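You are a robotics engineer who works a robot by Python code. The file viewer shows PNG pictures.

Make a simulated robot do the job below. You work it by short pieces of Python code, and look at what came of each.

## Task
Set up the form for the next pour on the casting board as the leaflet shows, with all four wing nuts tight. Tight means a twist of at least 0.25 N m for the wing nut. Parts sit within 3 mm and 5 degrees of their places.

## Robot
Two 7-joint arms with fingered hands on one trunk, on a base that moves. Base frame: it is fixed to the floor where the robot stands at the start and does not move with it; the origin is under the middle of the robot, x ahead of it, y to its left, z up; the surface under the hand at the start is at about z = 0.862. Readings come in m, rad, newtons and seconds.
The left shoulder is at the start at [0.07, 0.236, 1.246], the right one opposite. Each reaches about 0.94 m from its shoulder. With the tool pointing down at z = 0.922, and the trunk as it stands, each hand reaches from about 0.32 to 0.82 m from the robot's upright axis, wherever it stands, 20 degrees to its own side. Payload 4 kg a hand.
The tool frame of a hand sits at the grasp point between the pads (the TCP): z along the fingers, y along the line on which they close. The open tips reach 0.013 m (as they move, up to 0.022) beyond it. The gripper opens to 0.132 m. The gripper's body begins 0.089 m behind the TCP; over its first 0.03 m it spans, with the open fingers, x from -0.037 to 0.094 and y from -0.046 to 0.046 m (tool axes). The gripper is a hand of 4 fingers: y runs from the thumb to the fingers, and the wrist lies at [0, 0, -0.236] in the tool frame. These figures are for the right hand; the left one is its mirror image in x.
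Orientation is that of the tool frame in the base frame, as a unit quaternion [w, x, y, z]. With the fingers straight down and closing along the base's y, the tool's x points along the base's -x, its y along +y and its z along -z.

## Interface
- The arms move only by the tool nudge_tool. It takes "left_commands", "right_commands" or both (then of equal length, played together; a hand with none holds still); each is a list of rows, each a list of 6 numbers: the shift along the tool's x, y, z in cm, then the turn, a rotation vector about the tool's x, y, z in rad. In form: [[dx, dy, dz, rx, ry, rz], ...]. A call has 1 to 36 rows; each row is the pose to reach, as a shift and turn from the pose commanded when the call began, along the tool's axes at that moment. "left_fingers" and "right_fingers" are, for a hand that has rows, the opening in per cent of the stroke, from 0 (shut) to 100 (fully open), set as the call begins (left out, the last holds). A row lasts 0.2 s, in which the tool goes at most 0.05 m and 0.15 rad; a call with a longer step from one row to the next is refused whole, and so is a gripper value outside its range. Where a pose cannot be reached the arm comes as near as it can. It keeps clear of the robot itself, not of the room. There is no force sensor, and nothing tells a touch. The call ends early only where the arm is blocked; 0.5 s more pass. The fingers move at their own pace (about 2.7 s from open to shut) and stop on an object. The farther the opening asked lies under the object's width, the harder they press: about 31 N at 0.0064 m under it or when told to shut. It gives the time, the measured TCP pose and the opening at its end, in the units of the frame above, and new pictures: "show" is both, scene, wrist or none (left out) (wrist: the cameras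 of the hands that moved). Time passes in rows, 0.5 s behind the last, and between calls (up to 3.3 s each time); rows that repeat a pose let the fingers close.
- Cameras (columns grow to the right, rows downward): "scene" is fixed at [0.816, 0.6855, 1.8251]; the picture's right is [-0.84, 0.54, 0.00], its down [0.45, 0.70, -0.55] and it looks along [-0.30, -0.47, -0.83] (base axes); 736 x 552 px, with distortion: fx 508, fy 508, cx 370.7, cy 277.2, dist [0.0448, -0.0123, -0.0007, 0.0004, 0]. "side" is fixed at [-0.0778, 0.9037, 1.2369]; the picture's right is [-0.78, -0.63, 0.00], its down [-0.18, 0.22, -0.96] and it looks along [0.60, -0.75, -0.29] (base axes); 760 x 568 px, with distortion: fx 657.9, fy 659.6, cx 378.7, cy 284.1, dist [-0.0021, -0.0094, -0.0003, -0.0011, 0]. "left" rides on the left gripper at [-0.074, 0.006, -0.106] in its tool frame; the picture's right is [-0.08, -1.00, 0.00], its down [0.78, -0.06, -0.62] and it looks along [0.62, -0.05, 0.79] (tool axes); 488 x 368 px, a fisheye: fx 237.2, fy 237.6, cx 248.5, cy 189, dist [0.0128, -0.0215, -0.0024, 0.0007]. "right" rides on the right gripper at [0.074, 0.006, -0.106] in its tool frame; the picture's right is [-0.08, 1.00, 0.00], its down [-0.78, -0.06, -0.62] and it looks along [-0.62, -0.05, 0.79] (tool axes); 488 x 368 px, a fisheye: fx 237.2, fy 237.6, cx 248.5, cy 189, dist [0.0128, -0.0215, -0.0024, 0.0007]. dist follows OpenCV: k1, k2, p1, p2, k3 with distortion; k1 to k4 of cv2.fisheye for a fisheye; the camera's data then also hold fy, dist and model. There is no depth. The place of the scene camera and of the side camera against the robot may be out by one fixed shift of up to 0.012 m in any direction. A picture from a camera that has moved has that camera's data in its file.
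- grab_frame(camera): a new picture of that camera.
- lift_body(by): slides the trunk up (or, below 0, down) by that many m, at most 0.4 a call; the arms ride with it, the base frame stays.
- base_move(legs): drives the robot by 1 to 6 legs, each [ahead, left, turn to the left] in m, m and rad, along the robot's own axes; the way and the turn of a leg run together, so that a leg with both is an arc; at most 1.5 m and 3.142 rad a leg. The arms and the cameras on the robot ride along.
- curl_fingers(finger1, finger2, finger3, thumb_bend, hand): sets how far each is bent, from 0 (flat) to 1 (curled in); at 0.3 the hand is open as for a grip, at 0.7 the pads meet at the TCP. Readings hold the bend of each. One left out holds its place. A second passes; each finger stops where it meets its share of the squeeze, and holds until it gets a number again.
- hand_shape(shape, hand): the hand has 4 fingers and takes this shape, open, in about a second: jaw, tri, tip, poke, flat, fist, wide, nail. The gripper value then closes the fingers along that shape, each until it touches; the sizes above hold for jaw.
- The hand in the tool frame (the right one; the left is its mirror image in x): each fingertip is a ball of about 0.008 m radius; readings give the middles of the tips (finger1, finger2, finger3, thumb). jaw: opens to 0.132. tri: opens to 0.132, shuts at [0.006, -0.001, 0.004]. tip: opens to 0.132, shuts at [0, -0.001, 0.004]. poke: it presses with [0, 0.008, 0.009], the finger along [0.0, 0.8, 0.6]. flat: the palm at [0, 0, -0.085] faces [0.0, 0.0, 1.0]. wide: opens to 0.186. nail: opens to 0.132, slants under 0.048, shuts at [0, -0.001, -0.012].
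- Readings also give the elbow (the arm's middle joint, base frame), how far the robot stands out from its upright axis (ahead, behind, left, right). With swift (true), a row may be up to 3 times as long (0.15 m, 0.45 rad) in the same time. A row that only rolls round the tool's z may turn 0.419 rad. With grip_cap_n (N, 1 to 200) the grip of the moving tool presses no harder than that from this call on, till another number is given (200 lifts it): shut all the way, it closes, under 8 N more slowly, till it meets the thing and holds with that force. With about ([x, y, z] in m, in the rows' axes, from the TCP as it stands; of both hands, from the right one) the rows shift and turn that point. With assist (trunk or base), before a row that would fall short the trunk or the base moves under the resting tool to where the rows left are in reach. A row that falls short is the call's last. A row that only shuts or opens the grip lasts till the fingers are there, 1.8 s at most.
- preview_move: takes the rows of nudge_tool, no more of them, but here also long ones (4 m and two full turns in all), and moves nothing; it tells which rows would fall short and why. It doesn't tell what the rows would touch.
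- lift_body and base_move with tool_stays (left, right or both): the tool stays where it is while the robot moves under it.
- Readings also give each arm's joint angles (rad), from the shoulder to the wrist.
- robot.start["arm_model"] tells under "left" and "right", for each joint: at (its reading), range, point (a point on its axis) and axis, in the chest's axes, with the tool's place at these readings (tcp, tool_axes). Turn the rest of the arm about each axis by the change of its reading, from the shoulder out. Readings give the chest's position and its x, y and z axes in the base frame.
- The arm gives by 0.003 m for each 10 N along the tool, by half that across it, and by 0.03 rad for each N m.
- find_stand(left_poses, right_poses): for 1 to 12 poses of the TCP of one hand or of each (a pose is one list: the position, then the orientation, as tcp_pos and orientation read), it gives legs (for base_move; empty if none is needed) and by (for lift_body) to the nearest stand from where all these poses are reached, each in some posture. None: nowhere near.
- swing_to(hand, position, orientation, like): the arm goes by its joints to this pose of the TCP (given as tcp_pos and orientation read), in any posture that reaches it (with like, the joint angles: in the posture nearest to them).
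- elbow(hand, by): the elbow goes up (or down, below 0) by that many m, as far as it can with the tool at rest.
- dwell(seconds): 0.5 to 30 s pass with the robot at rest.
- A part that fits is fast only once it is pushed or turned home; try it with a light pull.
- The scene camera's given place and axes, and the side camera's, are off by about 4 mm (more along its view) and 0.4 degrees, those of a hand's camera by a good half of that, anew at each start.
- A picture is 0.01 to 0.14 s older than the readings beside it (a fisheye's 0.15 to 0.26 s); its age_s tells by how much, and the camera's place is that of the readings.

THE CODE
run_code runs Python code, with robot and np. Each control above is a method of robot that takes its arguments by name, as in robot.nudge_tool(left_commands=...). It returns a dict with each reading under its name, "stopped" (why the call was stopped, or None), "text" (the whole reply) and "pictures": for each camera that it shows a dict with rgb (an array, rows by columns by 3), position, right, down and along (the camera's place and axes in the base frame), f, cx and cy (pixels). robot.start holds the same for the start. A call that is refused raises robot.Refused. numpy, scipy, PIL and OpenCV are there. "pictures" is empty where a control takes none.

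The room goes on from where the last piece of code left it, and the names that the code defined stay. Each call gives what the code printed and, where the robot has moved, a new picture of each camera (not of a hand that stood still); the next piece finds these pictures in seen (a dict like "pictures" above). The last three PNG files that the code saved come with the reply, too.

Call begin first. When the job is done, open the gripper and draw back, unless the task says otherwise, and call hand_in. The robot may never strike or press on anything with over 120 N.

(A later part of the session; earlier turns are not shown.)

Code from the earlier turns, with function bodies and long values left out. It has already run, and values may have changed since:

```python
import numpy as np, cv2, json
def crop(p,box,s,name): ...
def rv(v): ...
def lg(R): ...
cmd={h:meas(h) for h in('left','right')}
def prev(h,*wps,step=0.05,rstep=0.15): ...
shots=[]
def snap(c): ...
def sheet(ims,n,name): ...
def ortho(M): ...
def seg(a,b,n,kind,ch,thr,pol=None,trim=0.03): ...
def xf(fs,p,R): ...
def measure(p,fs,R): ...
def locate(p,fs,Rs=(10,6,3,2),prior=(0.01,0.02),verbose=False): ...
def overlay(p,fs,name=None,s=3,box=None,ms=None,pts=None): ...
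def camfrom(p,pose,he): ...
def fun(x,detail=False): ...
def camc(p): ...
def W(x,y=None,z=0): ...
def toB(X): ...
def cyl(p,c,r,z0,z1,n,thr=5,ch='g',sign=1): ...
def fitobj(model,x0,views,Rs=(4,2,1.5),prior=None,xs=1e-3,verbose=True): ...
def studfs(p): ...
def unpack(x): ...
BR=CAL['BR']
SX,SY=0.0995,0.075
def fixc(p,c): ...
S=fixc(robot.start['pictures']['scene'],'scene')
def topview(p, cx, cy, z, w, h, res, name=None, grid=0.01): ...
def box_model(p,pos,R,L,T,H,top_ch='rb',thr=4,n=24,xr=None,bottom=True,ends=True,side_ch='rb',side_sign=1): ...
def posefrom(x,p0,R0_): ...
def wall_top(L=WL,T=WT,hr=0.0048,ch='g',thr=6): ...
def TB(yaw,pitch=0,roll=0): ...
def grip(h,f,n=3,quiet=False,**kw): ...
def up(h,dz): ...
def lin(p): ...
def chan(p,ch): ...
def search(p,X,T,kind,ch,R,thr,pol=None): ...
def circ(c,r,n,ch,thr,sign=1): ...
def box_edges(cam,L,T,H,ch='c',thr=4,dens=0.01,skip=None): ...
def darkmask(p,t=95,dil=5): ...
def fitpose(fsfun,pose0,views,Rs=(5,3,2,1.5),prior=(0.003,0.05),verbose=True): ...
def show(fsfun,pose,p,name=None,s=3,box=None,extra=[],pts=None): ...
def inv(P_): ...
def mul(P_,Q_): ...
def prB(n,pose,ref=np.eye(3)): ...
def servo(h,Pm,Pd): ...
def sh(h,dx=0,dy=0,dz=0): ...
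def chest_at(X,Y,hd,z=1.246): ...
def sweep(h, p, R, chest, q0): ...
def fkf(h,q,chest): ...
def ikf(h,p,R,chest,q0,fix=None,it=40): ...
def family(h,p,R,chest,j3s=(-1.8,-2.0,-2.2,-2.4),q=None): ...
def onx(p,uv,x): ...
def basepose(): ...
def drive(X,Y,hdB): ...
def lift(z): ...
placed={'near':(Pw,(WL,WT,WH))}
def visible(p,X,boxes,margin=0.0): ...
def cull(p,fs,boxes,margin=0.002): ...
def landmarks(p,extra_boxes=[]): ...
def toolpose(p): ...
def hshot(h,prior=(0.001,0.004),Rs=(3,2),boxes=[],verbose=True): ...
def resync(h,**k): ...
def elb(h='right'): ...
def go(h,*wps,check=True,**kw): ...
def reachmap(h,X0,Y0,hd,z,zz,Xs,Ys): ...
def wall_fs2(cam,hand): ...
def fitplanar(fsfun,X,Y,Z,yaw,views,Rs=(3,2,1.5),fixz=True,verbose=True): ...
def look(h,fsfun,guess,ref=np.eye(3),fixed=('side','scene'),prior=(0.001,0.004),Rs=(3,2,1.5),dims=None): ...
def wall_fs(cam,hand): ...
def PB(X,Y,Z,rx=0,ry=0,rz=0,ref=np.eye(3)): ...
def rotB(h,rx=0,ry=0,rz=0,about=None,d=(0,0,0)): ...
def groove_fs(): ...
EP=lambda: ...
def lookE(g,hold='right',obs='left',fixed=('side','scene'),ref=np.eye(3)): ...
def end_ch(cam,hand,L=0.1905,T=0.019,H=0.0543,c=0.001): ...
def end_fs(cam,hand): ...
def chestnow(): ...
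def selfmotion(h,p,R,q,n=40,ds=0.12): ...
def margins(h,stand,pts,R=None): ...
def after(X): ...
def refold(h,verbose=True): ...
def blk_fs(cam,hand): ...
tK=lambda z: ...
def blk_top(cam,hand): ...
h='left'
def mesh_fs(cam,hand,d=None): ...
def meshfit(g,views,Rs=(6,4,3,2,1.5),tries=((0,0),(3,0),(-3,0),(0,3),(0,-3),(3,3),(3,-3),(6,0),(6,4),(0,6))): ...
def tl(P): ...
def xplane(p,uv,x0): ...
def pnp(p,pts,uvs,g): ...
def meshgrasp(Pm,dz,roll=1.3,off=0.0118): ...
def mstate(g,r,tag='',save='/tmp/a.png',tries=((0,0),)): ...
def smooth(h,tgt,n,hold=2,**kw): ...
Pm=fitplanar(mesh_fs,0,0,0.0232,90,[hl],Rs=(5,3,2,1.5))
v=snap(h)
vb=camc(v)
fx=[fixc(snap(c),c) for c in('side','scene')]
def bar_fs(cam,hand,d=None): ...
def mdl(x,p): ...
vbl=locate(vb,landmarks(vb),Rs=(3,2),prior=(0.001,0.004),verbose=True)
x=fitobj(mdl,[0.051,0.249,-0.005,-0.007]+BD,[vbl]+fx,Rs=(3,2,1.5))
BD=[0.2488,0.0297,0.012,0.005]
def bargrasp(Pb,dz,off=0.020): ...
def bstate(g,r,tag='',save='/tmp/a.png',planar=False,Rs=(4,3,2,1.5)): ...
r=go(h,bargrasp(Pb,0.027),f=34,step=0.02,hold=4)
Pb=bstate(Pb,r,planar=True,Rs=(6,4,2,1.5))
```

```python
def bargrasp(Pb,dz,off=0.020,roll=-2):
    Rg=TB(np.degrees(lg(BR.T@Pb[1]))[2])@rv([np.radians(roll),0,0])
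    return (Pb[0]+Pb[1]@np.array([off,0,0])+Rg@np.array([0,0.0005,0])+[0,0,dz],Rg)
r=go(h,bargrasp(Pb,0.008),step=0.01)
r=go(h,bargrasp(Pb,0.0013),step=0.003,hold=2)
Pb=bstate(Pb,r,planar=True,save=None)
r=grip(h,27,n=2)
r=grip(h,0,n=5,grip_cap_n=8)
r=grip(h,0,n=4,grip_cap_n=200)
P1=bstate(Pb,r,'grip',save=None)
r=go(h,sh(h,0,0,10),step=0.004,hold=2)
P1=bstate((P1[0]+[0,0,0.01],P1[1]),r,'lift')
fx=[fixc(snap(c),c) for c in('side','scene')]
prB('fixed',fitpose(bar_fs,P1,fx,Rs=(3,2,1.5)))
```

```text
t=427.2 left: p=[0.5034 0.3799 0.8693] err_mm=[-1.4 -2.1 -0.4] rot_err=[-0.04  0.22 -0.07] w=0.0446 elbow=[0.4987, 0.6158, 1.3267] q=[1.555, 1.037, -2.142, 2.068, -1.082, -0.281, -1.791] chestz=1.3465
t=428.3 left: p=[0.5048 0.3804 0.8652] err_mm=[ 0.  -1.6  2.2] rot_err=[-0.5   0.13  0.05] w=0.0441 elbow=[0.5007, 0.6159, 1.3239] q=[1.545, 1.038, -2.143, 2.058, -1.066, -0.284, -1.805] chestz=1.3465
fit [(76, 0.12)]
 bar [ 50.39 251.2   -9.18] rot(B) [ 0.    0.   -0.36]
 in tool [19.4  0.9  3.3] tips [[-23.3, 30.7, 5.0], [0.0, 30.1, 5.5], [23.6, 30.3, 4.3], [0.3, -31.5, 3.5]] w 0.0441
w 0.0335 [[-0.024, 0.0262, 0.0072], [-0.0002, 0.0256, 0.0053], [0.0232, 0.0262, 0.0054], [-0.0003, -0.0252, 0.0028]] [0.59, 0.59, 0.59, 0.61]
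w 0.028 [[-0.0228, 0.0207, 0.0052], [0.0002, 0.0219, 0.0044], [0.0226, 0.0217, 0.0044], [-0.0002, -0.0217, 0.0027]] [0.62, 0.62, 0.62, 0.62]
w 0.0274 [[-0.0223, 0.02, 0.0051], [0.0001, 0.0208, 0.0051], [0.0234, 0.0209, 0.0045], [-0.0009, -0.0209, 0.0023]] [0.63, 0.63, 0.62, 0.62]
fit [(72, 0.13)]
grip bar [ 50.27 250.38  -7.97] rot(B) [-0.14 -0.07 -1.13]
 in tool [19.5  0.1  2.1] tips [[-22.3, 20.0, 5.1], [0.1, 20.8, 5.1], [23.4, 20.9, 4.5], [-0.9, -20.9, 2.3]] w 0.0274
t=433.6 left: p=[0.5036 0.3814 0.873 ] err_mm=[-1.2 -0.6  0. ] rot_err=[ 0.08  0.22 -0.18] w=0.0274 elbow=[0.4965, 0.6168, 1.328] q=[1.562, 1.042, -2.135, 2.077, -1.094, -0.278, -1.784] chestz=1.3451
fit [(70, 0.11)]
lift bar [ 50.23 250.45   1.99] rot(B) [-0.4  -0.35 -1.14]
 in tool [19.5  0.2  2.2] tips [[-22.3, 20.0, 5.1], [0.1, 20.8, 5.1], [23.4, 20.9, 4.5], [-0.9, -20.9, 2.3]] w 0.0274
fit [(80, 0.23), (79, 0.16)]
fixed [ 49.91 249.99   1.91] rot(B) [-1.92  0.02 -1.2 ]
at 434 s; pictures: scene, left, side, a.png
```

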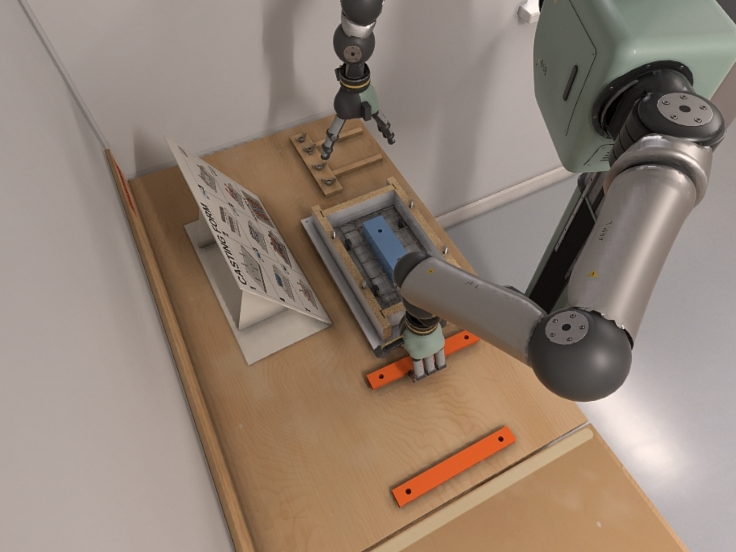

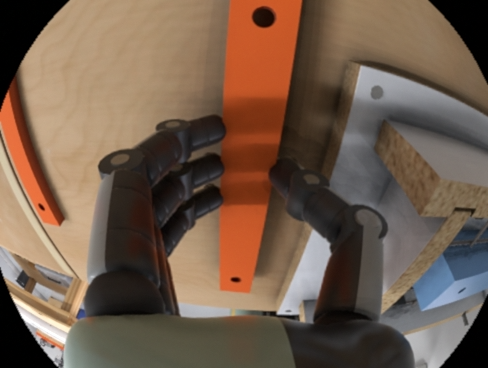

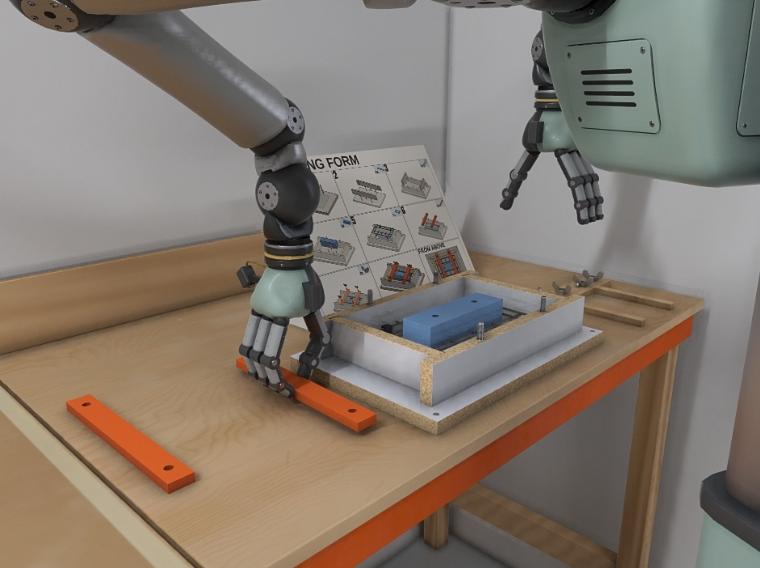

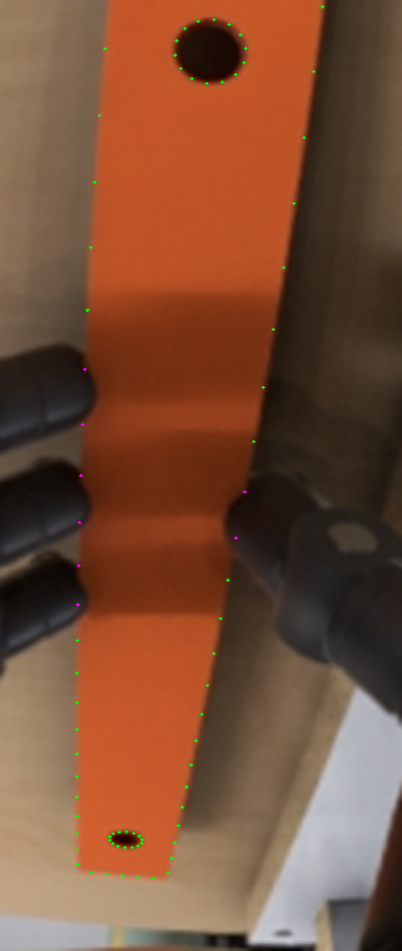

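```python
objB=mul(inv(cmd[h]),P1)
r=go(h,sh(h,0,25,0),sh(h,0,25,12),sh(h,0,25,0),sh(h,0,0,0),sh(h,0,0,12),sh(h,0,0,0),step=0.008,hold=8)
P1=bstate(mul(cmd[h],objB),r,'test',save=None)
fx=[fixc(snap(c),c) for c in('side','scene')]
prB('fixed',fitpose(bar_fs,P1,fx,Rs=(3,2,1.5)))
crop(fx[0],(225,300,390,445),6,'/tmp/a.png')
```

```text
t=438.5 left: p=[0.5038 0.3812 0.873 ] err_mm=[-1.  -0.8  0. ] rot_err=[ 0.08  0.22 -0.18] w=0.0271 elbow=[0.5, 0.616, 1.3327] q=[1.562, 1.042, -2.136, 2.075, -1.093, -0.278, -1.785] chestz=1.3455
fit [(72, 0.12)]
test bar [ 50.25 250.44   1.84] rot(B) [-0.48 -0.34 -1.12]
 in tool [19.5  0.2  2.3] tips [[-22.3, 20.0, 5.1], [0.1, 20.8, 5.1], [23.4, 20.9, 4.5], [-0.4, -20.9, 2.9]] w 0.0271
fit [(80, 0.21), (78, 0.16)]
fixed [ 50.27 249.88   1.89] rot(B) [-1.44 -0.08 -1.19]
at 439 s; pictures: scene, side, a.png
```

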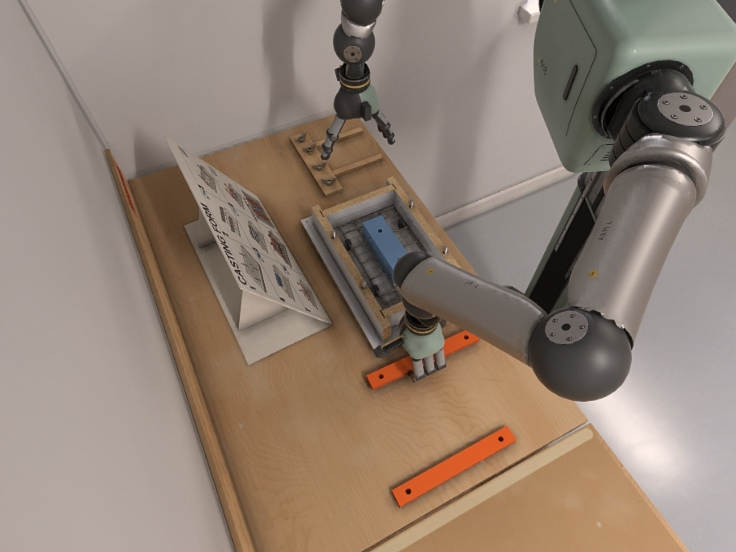

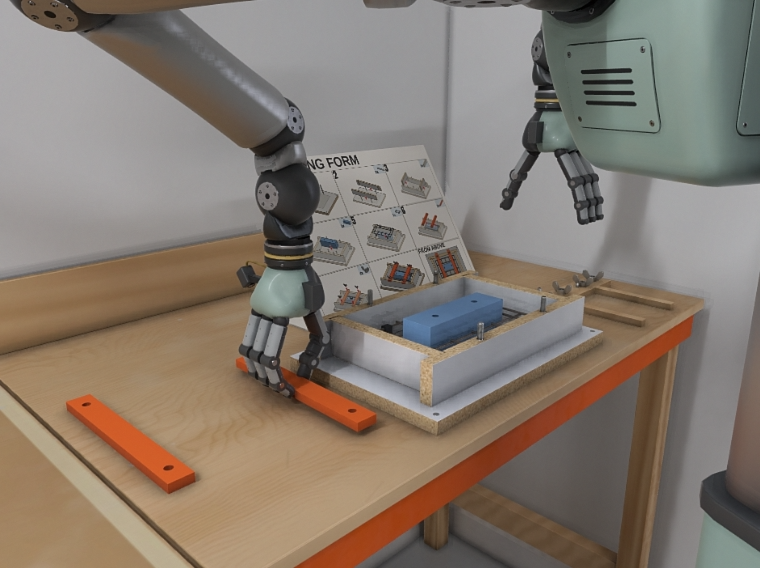

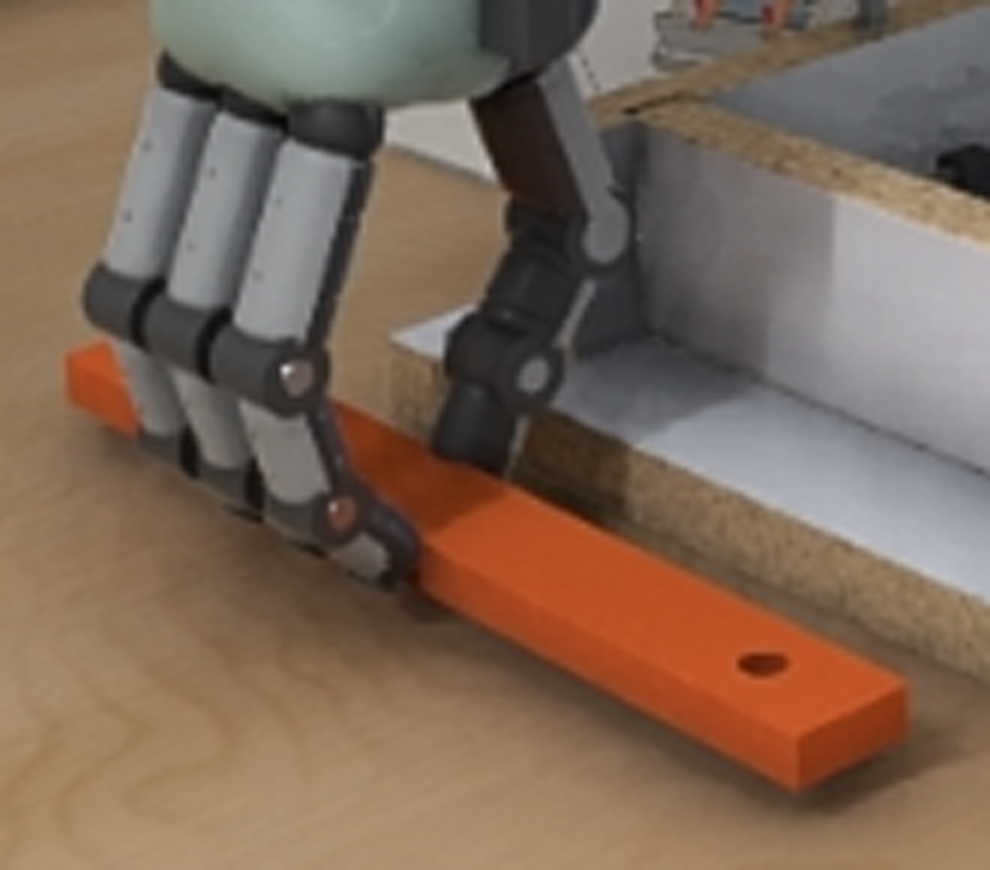

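```python
objB=mul(inv(cmd[h]),P1)
elb()
wps=[mul(PB(45,249,60),inv(objB)),mul(PB(30,240,104),inv(objB)),mul(PB(0,100,104),inv(objB)),mul(PB(0,-75,104),inv(objB)),mul(PB(0,-75,95),inv(objB))]
print(prev(h,*wps)['text'][:200])
r=go(h,*wps,step=0.022,hold=3)
Pm,hl,fx=look(h,bar_fs,mul(cmd[h],objB),dims=BD[:3])
stp=[W(sx*SX,-SY,z) for sx in(-1,1) for z in (0.054,0.077)]
show(bar_fs,Pm,hl,'/tmp/a.png',2,extra=landmarks(hl,[(Pm,BD[:3])]),pts=stp,box=(0,0,488,368))
show(bar_fs,Pm,fx[0],'/tmp/b.png',5,pts=stp);
```

```text
elbow B [-0.2137 -0.3938  0.5878] gap 0.102
every row is in reach
left fingertips at the last pose, as now bent (base frame): [[0.446, 0.081, 0.962], [0.424, 0.084, 0.962], [0.401, 0.086, 0.962], [0.42, 0.042, 0.962]]
t=444.4 left: p=[0.4221 0.0633 0.965 ] err_mm=[-0.9 -0.1 -1. ] rot_err=[ 0.14 -0.   -0.14] w=0.0271 elbow=[0.4987, 0.3024, 1.3911] q=[1.73, 0.11, -1.97, 1.716, -1.208, 0.124, -1.152] chestz=1.3445
241 (121, 0.1860992251212154) [-1.5 -1.3 -0.9] [ 0.14  0.24 -0.21]
fit [(63, 0.22)]
hand  [ -1.74 -75.99  95.02] rot(B) [-0.07  0.17  0.04]
fit [(101, 0.22), (98, 0.17)]
fixed [ -1.98 -75.37  95.19] rot(B) [1.28 0.26 0.04]
fit [(63, 0.2), (101, 0.3), (97, 0.19)]
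all   [ -1.85 -75.99  94.89] rot(B) [1.2  0.23 0.04]
at 444 s; pictures: scene, left, side, a.png, b.png
```

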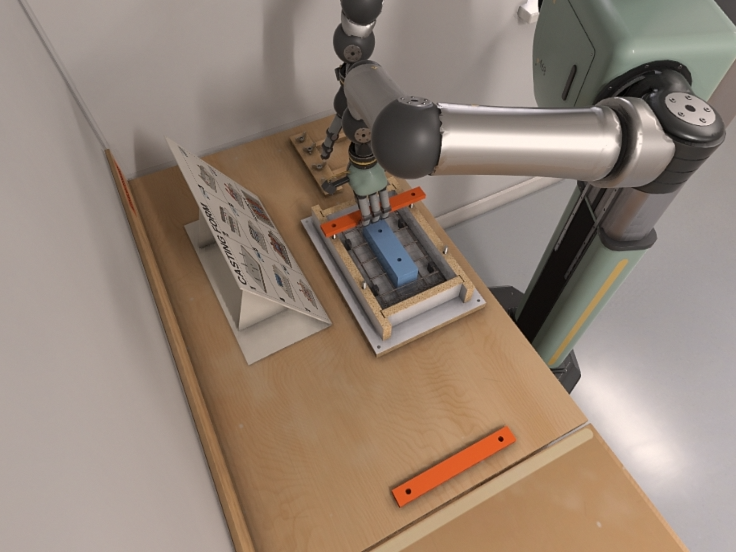

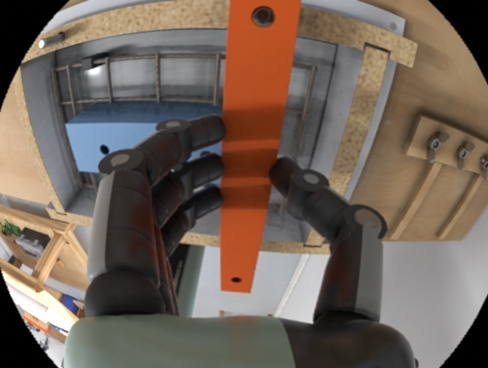

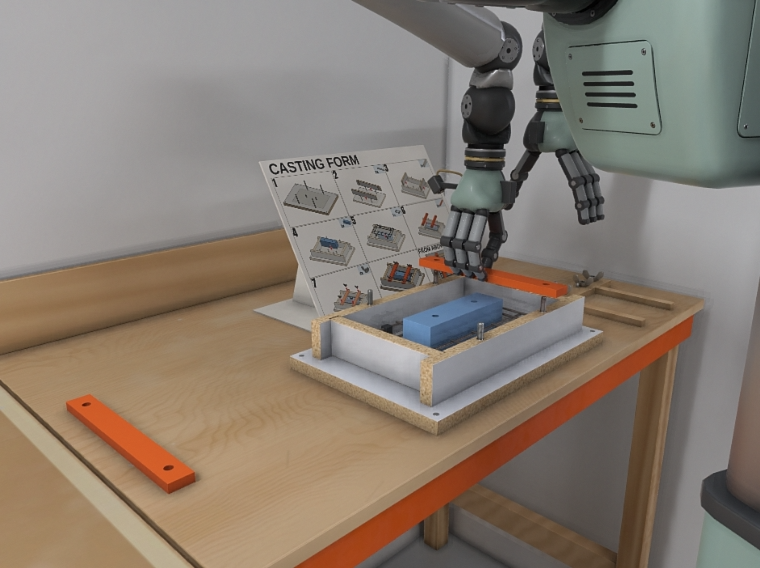

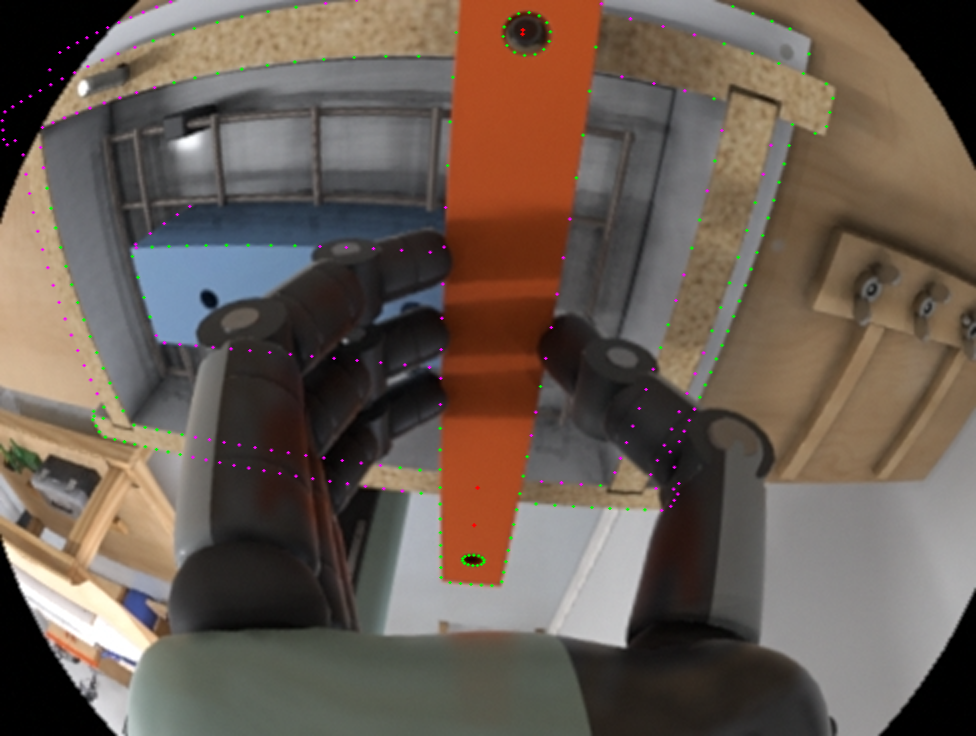

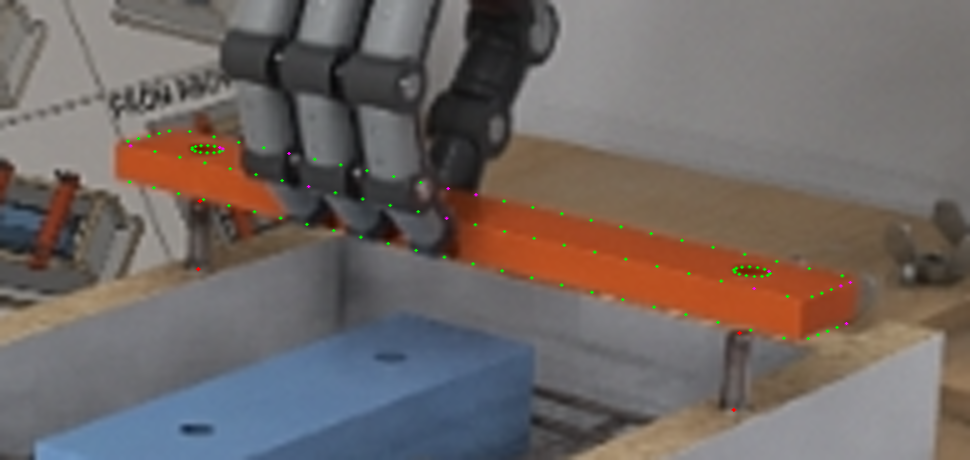

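```python
r=go(h,servo(h,Pm,PB(0,-75,91,0.6)),step=0.003,hold=2)
Pm,hl,fx=look(h,bar_fs,PB(0,-75,91),dims=BD[:3])
print(np.round(1000*mul(inv(cmd[h]),fitpose(bar_fs,Pm,[camc(shots[-3])],verbose=False))[0],1))
crop(hl,(235,0,295,45),12,'/tmp/a.png')
```

```text
t=445.2 left: p=[0.4245 0.0633 0.9625] err_mm=[-0.4 -0.9  0.3] rot_err=[ 0.17 -0.03 -0.22] w=0.0271 elbow=[0.5033, 0.3053, 1.3815] q=[1.723, 0.122, -1.976, 1.723, -1.197, 0.106, -1.157] chestz=1.3445
244 (126, 0.17471580791917424) [ 0.1  0.  -0.7] [ 0.11  0.27 -0.16]
fit [(63, 0.23)]
hand  [  1.55 -73.71  91.33] rot(B) [-0.11  0.    0.04]
fit [(95, 0.15), (95, 0.16)]
fixed [  1.14 -73.51  91.53] rot(B) [0.61 0.09 0.03]
fit [(63, 0.23), (96, 0.19), (94, 0.18)]
all   [  1.46 -73.73  91.39] rot(B) [0.55 0.04 0.06]
[19.3 -0.   1.8]
at 445 s; pictures: scene, left, side, a.png
```

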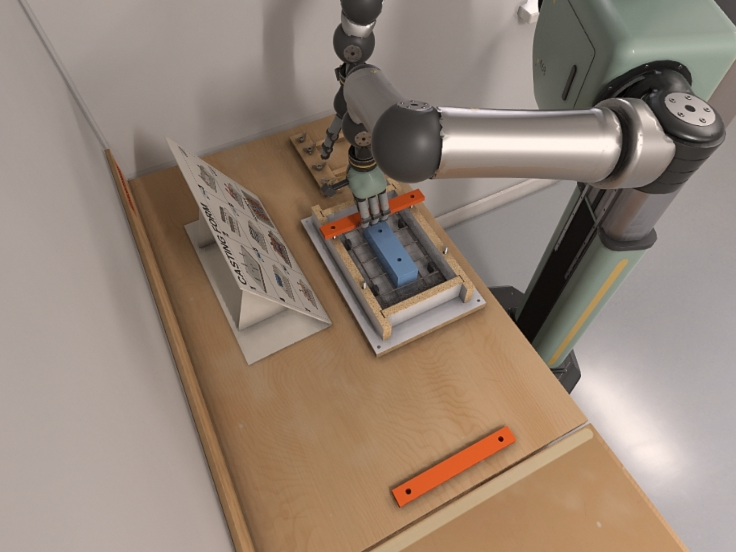

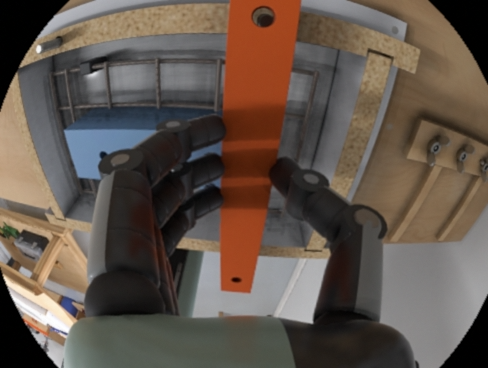

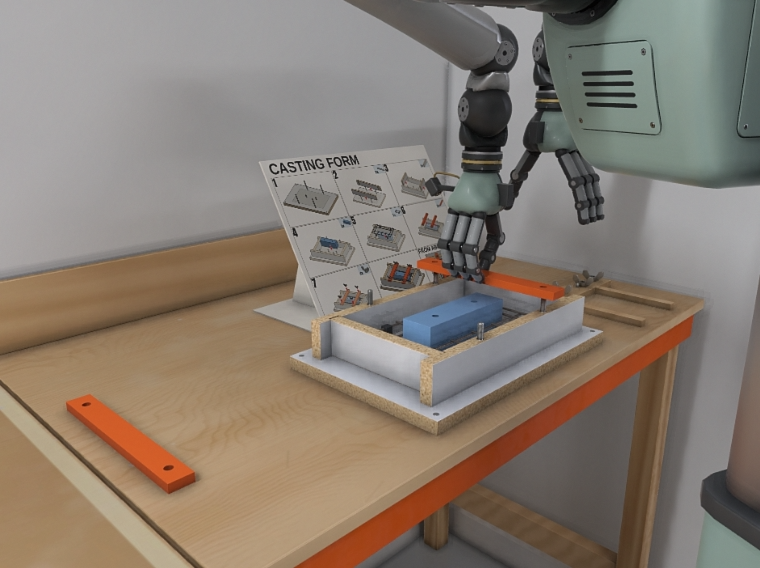

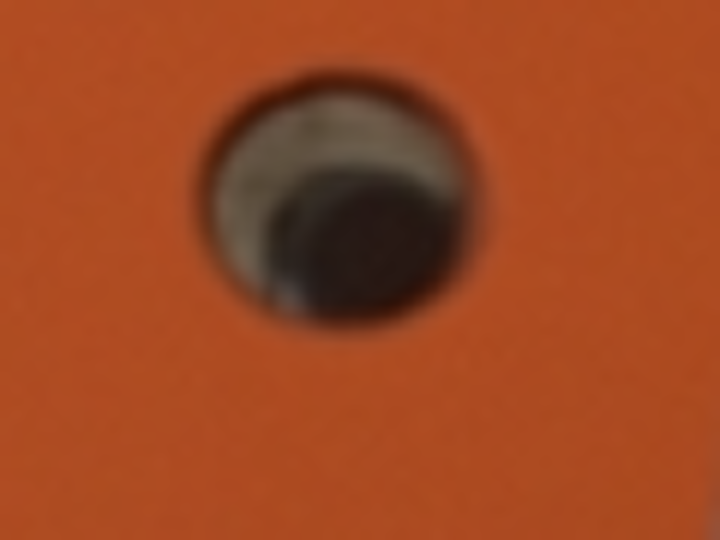

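```python
r=go(h,sh(h,-1.0,-0.9,-0.8),hold=2)
Pm,hl,fx=look(h,bar_fs,PB(0,-75,90.5),dims=BD[:3])
crop(hl,(235,0,295,45),8,'/tmp/a.png')
```

```text
t=445.9 left: p=[0.422  0.0633 0.9614] err_mm=[-1.8 -0.1 -0. ] rot_err=[ 0.17 -0.03 -0.22] w=0.0271 elbow=[0.5001, 0.3045, 1.3843] q=[1.721, 0.119, -1.976, 1.721, -1.196, 0.105, -1.154] chestz=1.3445
247 (122, 0.16547736686373937) [-0.5 -0.4 -0.9] [ 0.09  0.3  -0.18]
fit [(63, 0.22)]
hand  [ -0.08 -75.13  90.41] rot(B) [-0.24  0.02  0.04]
fit [(94, 0.18), (96, 0.15)]
fixed [ -0.6  -74.96  90.55] rot(B) [0.53 0.06 0.05]
fit [(63, 0.24), (95, 0.18), (95, 0.18)]
all   [ -0.17 -75.14  90.44] rot(B) [0.49 0.03 0.05]
at 446 s; pictures: scene, side, a.png
```

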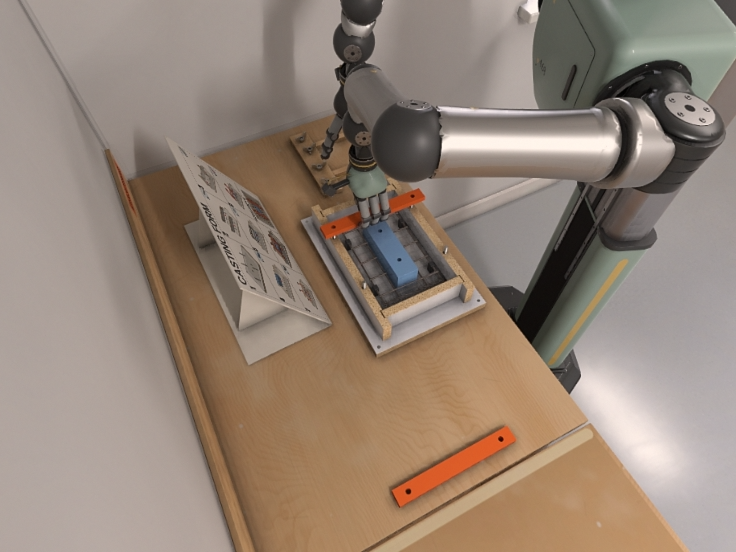

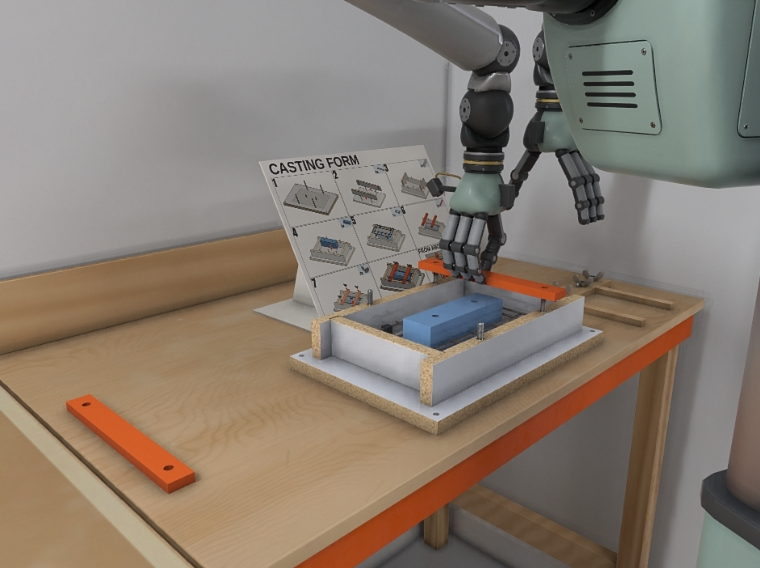

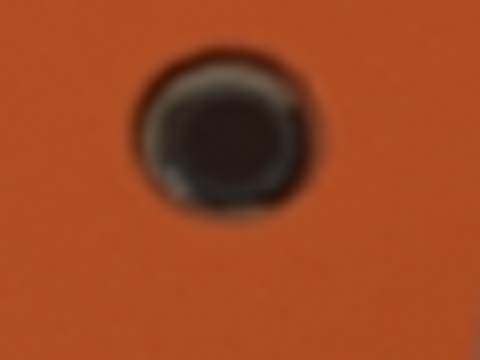

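```python
def bar_down(Y,zs,Pm):
    for z in zs:
        z0=toB(Pm[0])[2]*1000
        r=go(h,sh(h,0,0,z-z0),step=0.002,hold=2,quiet=True)
        hl=hshot(h,boxes=[(PB(0,Y,z),BD[:3])],verbose=False); fx=[fixc(snap(c),c) for c in('side','scene')]
        Pm=fitpose(bar_fs,PB(0,Y,z),[hl]+fx,Rs=(3,2,1.5),verbose=False); prB(f'{z}',Pm)
        e=toB(Pm[0])[2]*1000-z; tl_=np.degrees(lg(BR.T@Pm[1]))[1]
        if e>1.6 or abs(tl_)>0.8: print('STOP'); return Pm,False
    return Pm,True
Pm,ok=bar_down(-75,[87.5,84.5,79,72,67.5],Pm)
crop(snap('side'),(400,220,590,330),5,'/tmp/a.png')
```

```text
87.5 [  0.12 -75.66  87.94] rot(B) [0.55 0.03 0.07]
84.5 [ -0.02 -74.78  84.41] rot(B) [0.49 0.01 0.02]
79 [ -0.42 -74.98  79.07] rot(B) [0.9  0.04 0.03]
72 [ -0.04 -75.57  71.19] rot(B) [1.52 0.28 0.08]
67.5 [ -0.22 -75.44  68.01] rot(B) [1.33 0.32 0.19]
at 451 s; pictures: scene, left, side, a.png
```

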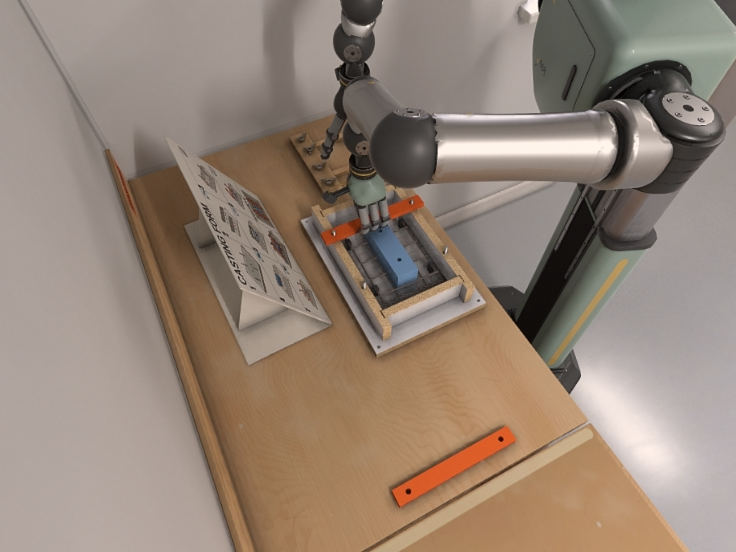

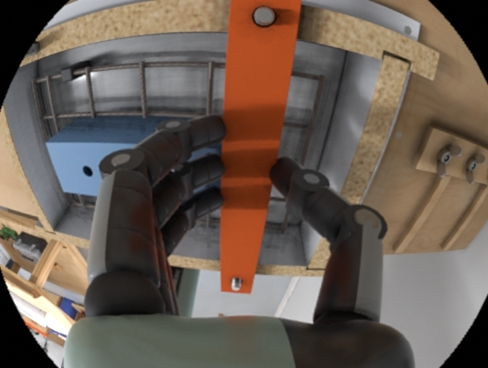

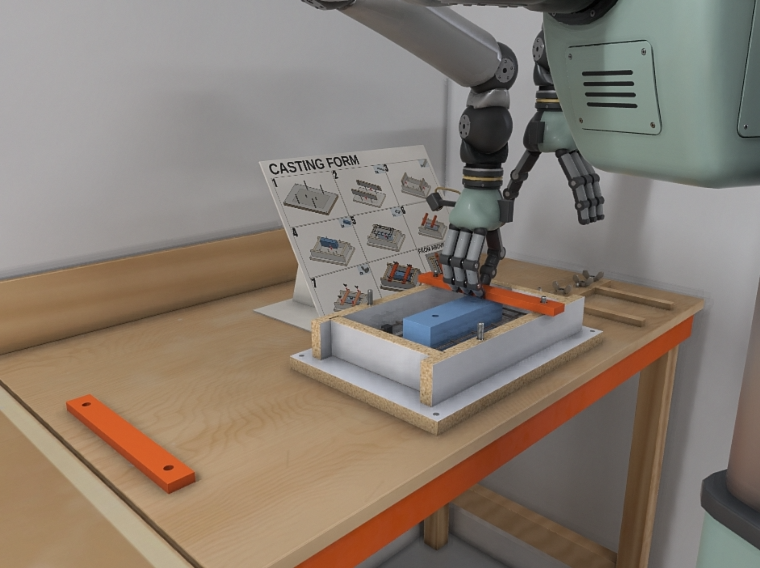

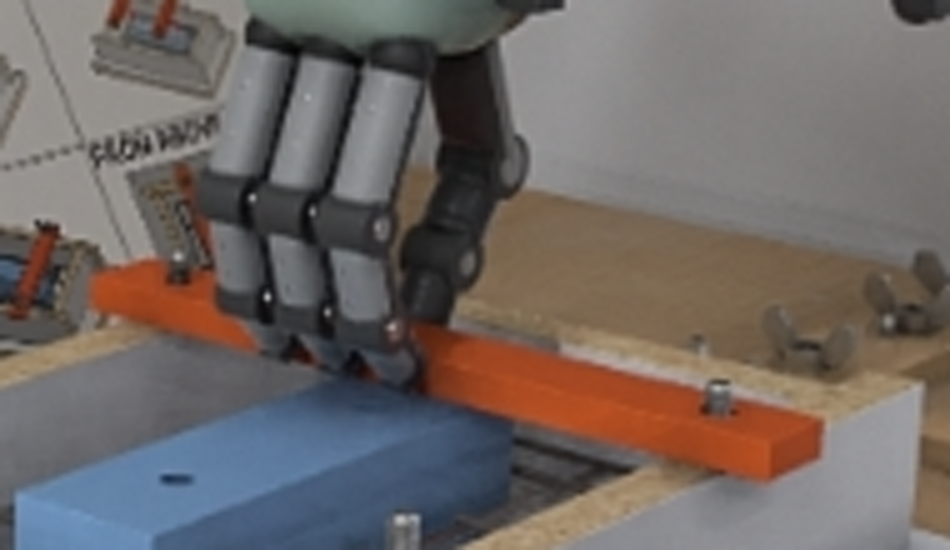

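```python
r=go(h,sh(h,0,0,-1.0),hold=1)
r=grip(h,30,n=3)
r=go(h,sh(h,0,0,50),step=0.012,f=34,hold=2)
hl=hshot(h,boxes=[(PB(0,-75,66.3),BD[:3])]); fx=[fixc(snap(c),c) for c in('side','scene')]
Pm=fitpose(bar_fs,PB(0,-75,66.3),[hl]+fx,Rs=(3,2,1.5)); prB('bar1',Pm)
placed['barR']=(Pm,tuple(BD[:3]))
Pb=PB(105.9,455.5,-7.2,0,0,0.43)
g=bargrasp(Pb,0.03)
wps=[(W(0.03,0.1,0.135),TB(0)),(W(0.11,0.40,0.11),TB(0)),(g[0]+[0,0,0.04],g[1])]
r=go(h,*wps,step=0.035,hold=3)
Pb=bstate(Pb,r,planar=True,Rs=(6,4,2,1.5))
```

```text
t=451.5 left: p=[0.4236 0.0637 0.9377] err_mm=[-0.2  0.3 -0.2] rot_err=[ 0.18  0.08 -0.22] w=0.0267 elbow=[0.5013, 0.302, 1.3709] q=[1.679, 0.106, -2.004, 1.689, -1.169, 0.072, -1.171] chestz=1.3445
w 0.0406 [[-0.023, 0.027, 0.005], [0.0, 0.0267, 0.0056], [0.0232, 0.0273, 0.0053], [0.0001, -0.0308, 0.0026]] [0.58, 0.58, 0.58, 0.57]
t=454.6 left: p=[0.4247 0.0632 0.9882] err_mm=[ 0.9 -0.2  0.3] rot_err=[-0.05  0.09 -0.11] w=0.0452 elbow=[0.5021, 0.3086, 1.3985] q=[1.763, 0.134, -1.937, 1.744, -1.232, 0.143, -1.147] chestz=1.3445
266 (137, 0.21509004044017693) [ 0.1 -0.1 -0.5] [ 0.02  0.2  -0.2 ]
fit [(57, 0.19), (94, 0.3), (74, 0.32)]
bar1 [  0.28 -75.37  66.63] rot(B) [ 0.48 -0.04  0.11]
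t=459.5 left: p=[0.5795 0.5806 0.933 ] err_mm=[-1.3 -1.   1.3] rot_err=[ 0.06 -0.14  0.14] w=0.045 elbow=[0.3774, 0.7503, 1.3375] q=[1.859, 1.581, -2.176, 1.892, -1.288, -0.131, -2.445] chestz=1.3471
fit [(80, 0.09)]
 bar [104.31 454.48  -8.08] rot(B) [0.   0.   0.21]
 in tool [21.6 -4.  70.8] tips [[-23.2, 29.2, 4.5], [0.1, 30.3, 5.5], [23.6, 30.1, 5.1], [-0.1, -32.4, 2.7]] w 0.045
at 460 s; pictures: scene, left, side, a.png
```

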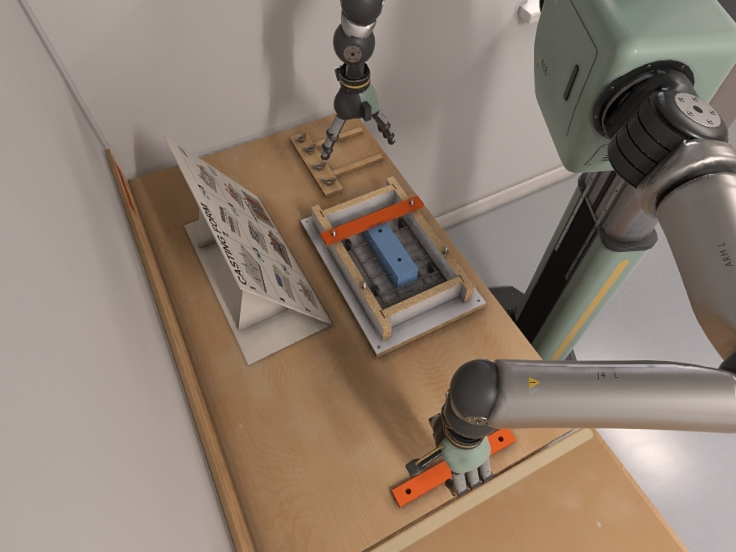

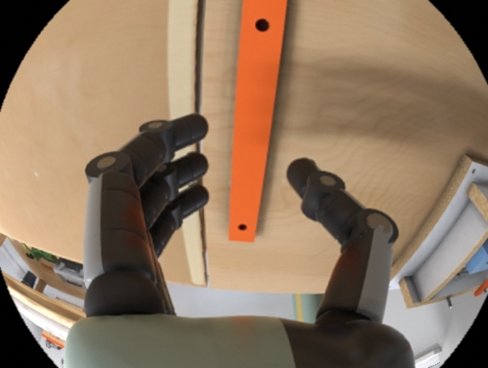

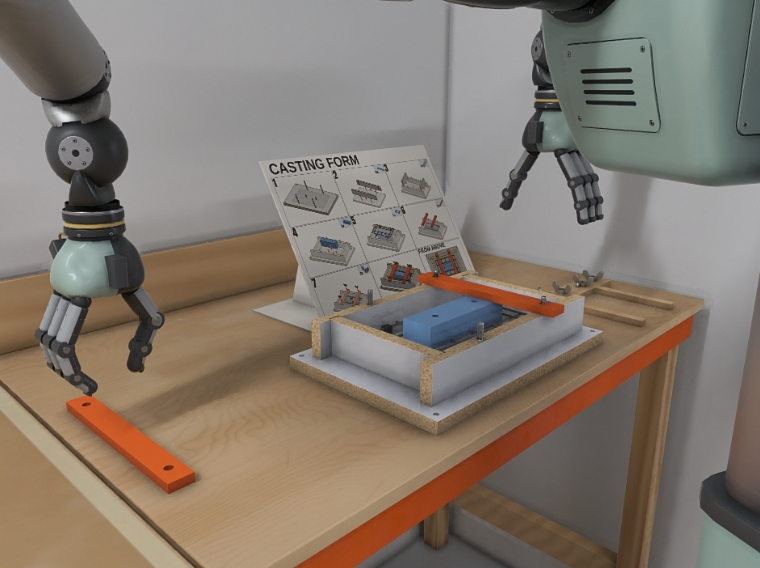

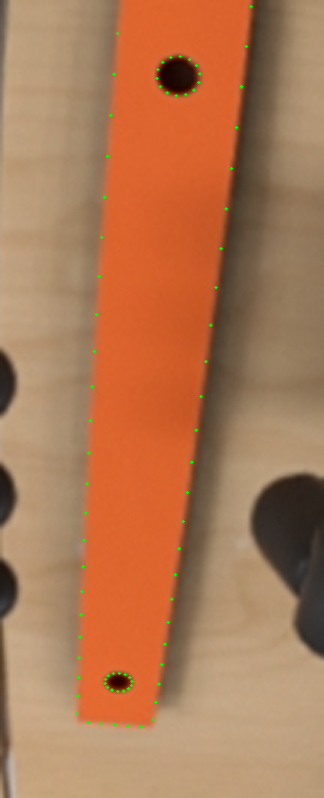

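```python
hc=camc(shots[-1])
ia=topview(hc,0.13,0.49,-0.019,0.12,0.08,0.0003); ib=topview(S,0.13,0.49,-0.019,0.12,0.08,0.0003); sheet([ia,ib],1,'/tmp/b.png')
r=go(h,bargrasp(Pb,0.022),step=0.02,hold=2)
Pb=bstate(Pb,r,planar=True,save=None)
```

```text
t=460.7 left: p=[0.5783 0.5795 0.8827] err_mm=[-0.8 -1.2 -0.1] rot_err=[-0.05  0.1  -0.21] w=0.045 elbow=[0.3938, 0.7396, 1.3334] q=[1.735, 1.506, -2.241, 1.824, -1.098, -0.138, -2.463] chestz=1.3471
fit [(79, 0.1)]
 bar [103.25 456.81  -8.23] rot(B) [0.   0.   0.55]
 in tool [21.1  1.1 22.2] tips [[-23.2, 29.2, 4.5], [0.1, 30.3, 5.5], [23.6, 30.1, 5.1], [-0.1, -32.4, 2.7]] w 0.045
at 461 s; pictures: scene, left, side, b.png
```

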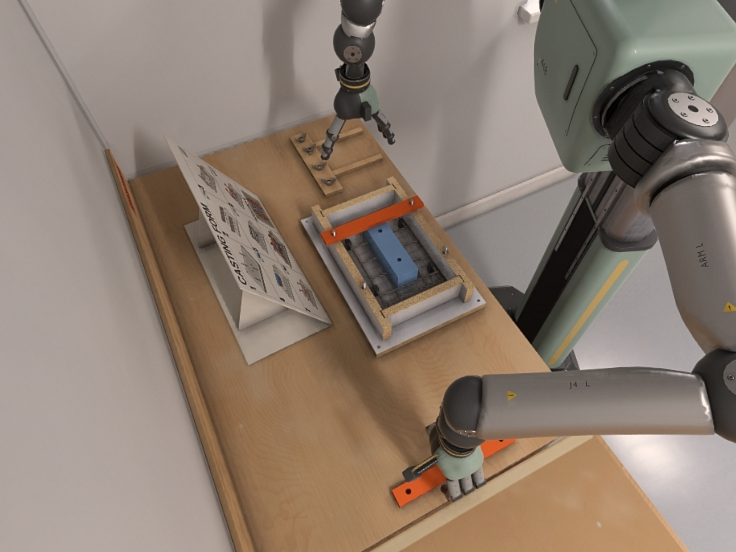

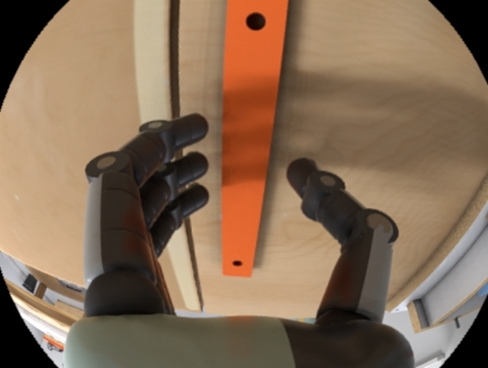

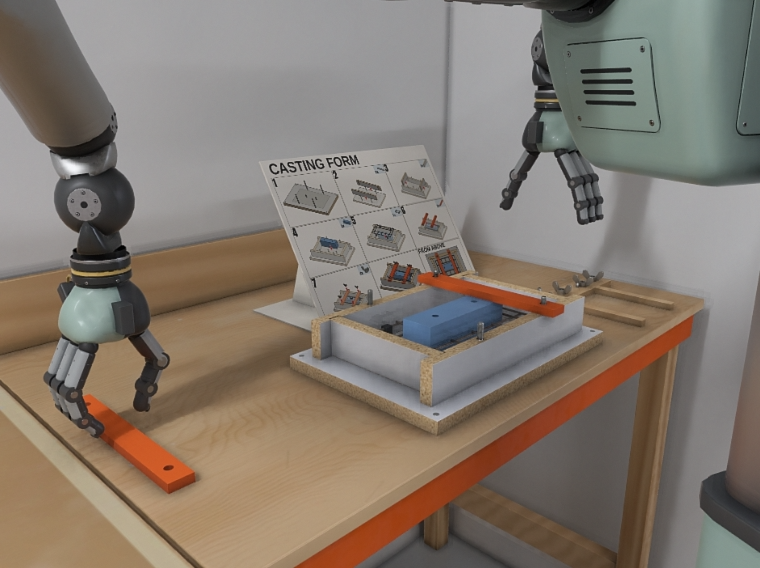

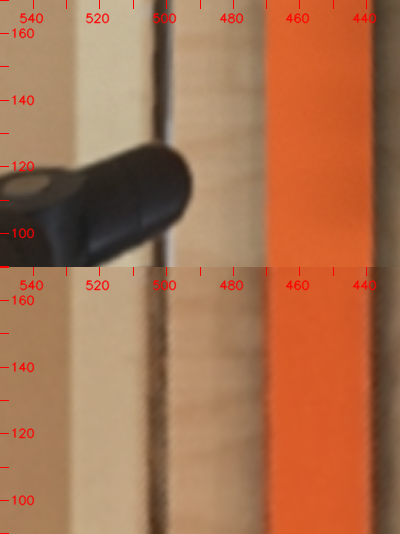

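```python
r=go(h,bargrasp(Pb,0.008),step=0.01)
r=go(h,bargrasp(Pb,0.0013),step=0.003,hold=2)
Pb=bstate(Pb,r,planar=True,save=None)
r=grip(h,27,n=2)
r=grip(h,0,n=5,grip_cap_n=8)
r=grip(h,0,n=4,grip_cap_n=200)
P1=bstate(Pb,r,'grip',save=None)
r=go(h,sh(h,0,0,10),step=0.004,hold=2)
P1=bstate((P1[0]+[0,0,0.01],P1[1]),r,'lift')
fx=[fixc(snap(c),c) for c in('side','scene')]
prB('fixed',fitpose(bar_fs,P1,fx,Rs=(3,2,1.5)))
```

```text
t=461.5 left: p=[0.5789 0.5829 0.8708] err_mm=[ 0.6 -0.3  2.2] rot_err=[-0.15  0.33 -0.2 ] w=0.045 elbow=[0.399, 0.7355, 1.3321] q=[1.717, 1.496, -2.258, 1.808, -1.059, -0.136, -2.463] chestz=1.3425
t=462.9 left: p=[0.578  0.583  0.8645] err_mm=[-0.3 -0.2  2.6] rot_err=[-0.38  0.22 -0.2 ] w=0.0445 elbow=[0.3989, 0.733, 1.33] q=[1.702, 1.491, -2.262, 1.798, -1.037, -0.133, -2.47] chestz=1.3422
fit [(77, 0.14)]
 bar [104.24 456.08 -10.22] rot(B) [0.   0.   0.32]
 in tool [19.  -1.4  3.3] tips [[-23.2, 29.2, 4.5], [0.1, 30.3, 5.5], [23.6, 30.1, 5.1], [0.0, -31.1, 3.6]] w 0.0445
w 0.0354 [[-0.0226, 0.0263, 0.0065], [0.0, 0.0258, 0.0052], [0.0232, 0.0269, 0.0044], [0.0, -0.0258, 0.0032]] [0.59, 0.59, 0.59, 0.6]
w 0.0279 [[-0.0226, 0.0205, 0.0052], [-0.0001, 0.0199, 0.0051], [0.0232, 0.0212, 0.0046], [0.0001, -0.0244, 0.0027]] [0.63, 0.63, 0.62, 0.61]
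w 0.0267 [[-0.0227, 0.0192, 0.0059], [-0.0001, 0.0199, 0.0051], [0.0228, 0.0198, 0.0049], [0.0008, -0.0218, 0.0028]] [0.64, 0.63, 0.63, 0.62]
fit [(73, 0.14)]
grip bar [103.86 456.59  -9.23] rot(B) [-0.01 -0.02 -0.77]
 in tool [19.4 -0.8  2.3] tips [[-22.7, 19.2, 5.9], [-0.1, 19.9, 5.1], [22.8, 19.8, 4.9], [0.8, -21.8, 2.8]] w 0.0267
t=467.8 left: p=[0.5783 0.5832 0.8713] err_mm=[-0.  -0.  -0.6] rot_err=[-0.04  0.21 -0.09] w=0.0267 elbow=[0.3958, 0.7368, 1.3288] q=[1.714, 1.503, -2.246, 1.813, -1.07, -0.138, -2.463] chestz=1.3439
fit [(74, 0.15)]
lift bar [103.82 456.67   0.72] rot(B) [-0.06 -0.22 -0.81]
 in tool [19.4 -0.7  2.3] tips [[-22.7, 19.2, 5.9], [-0.1, 19.9, 5.1], [22.8, 19.8, 4.9], [0.8, -21.8, 2.8]] w 0.0267
fit [(84, 0.13), (42, 0.11)]
fixed [105.04 456.12   0.73] rot(B) [-1.08 -0.1  -0.8 ]
at 468 s; pictures: scene, left, side, a.png
```

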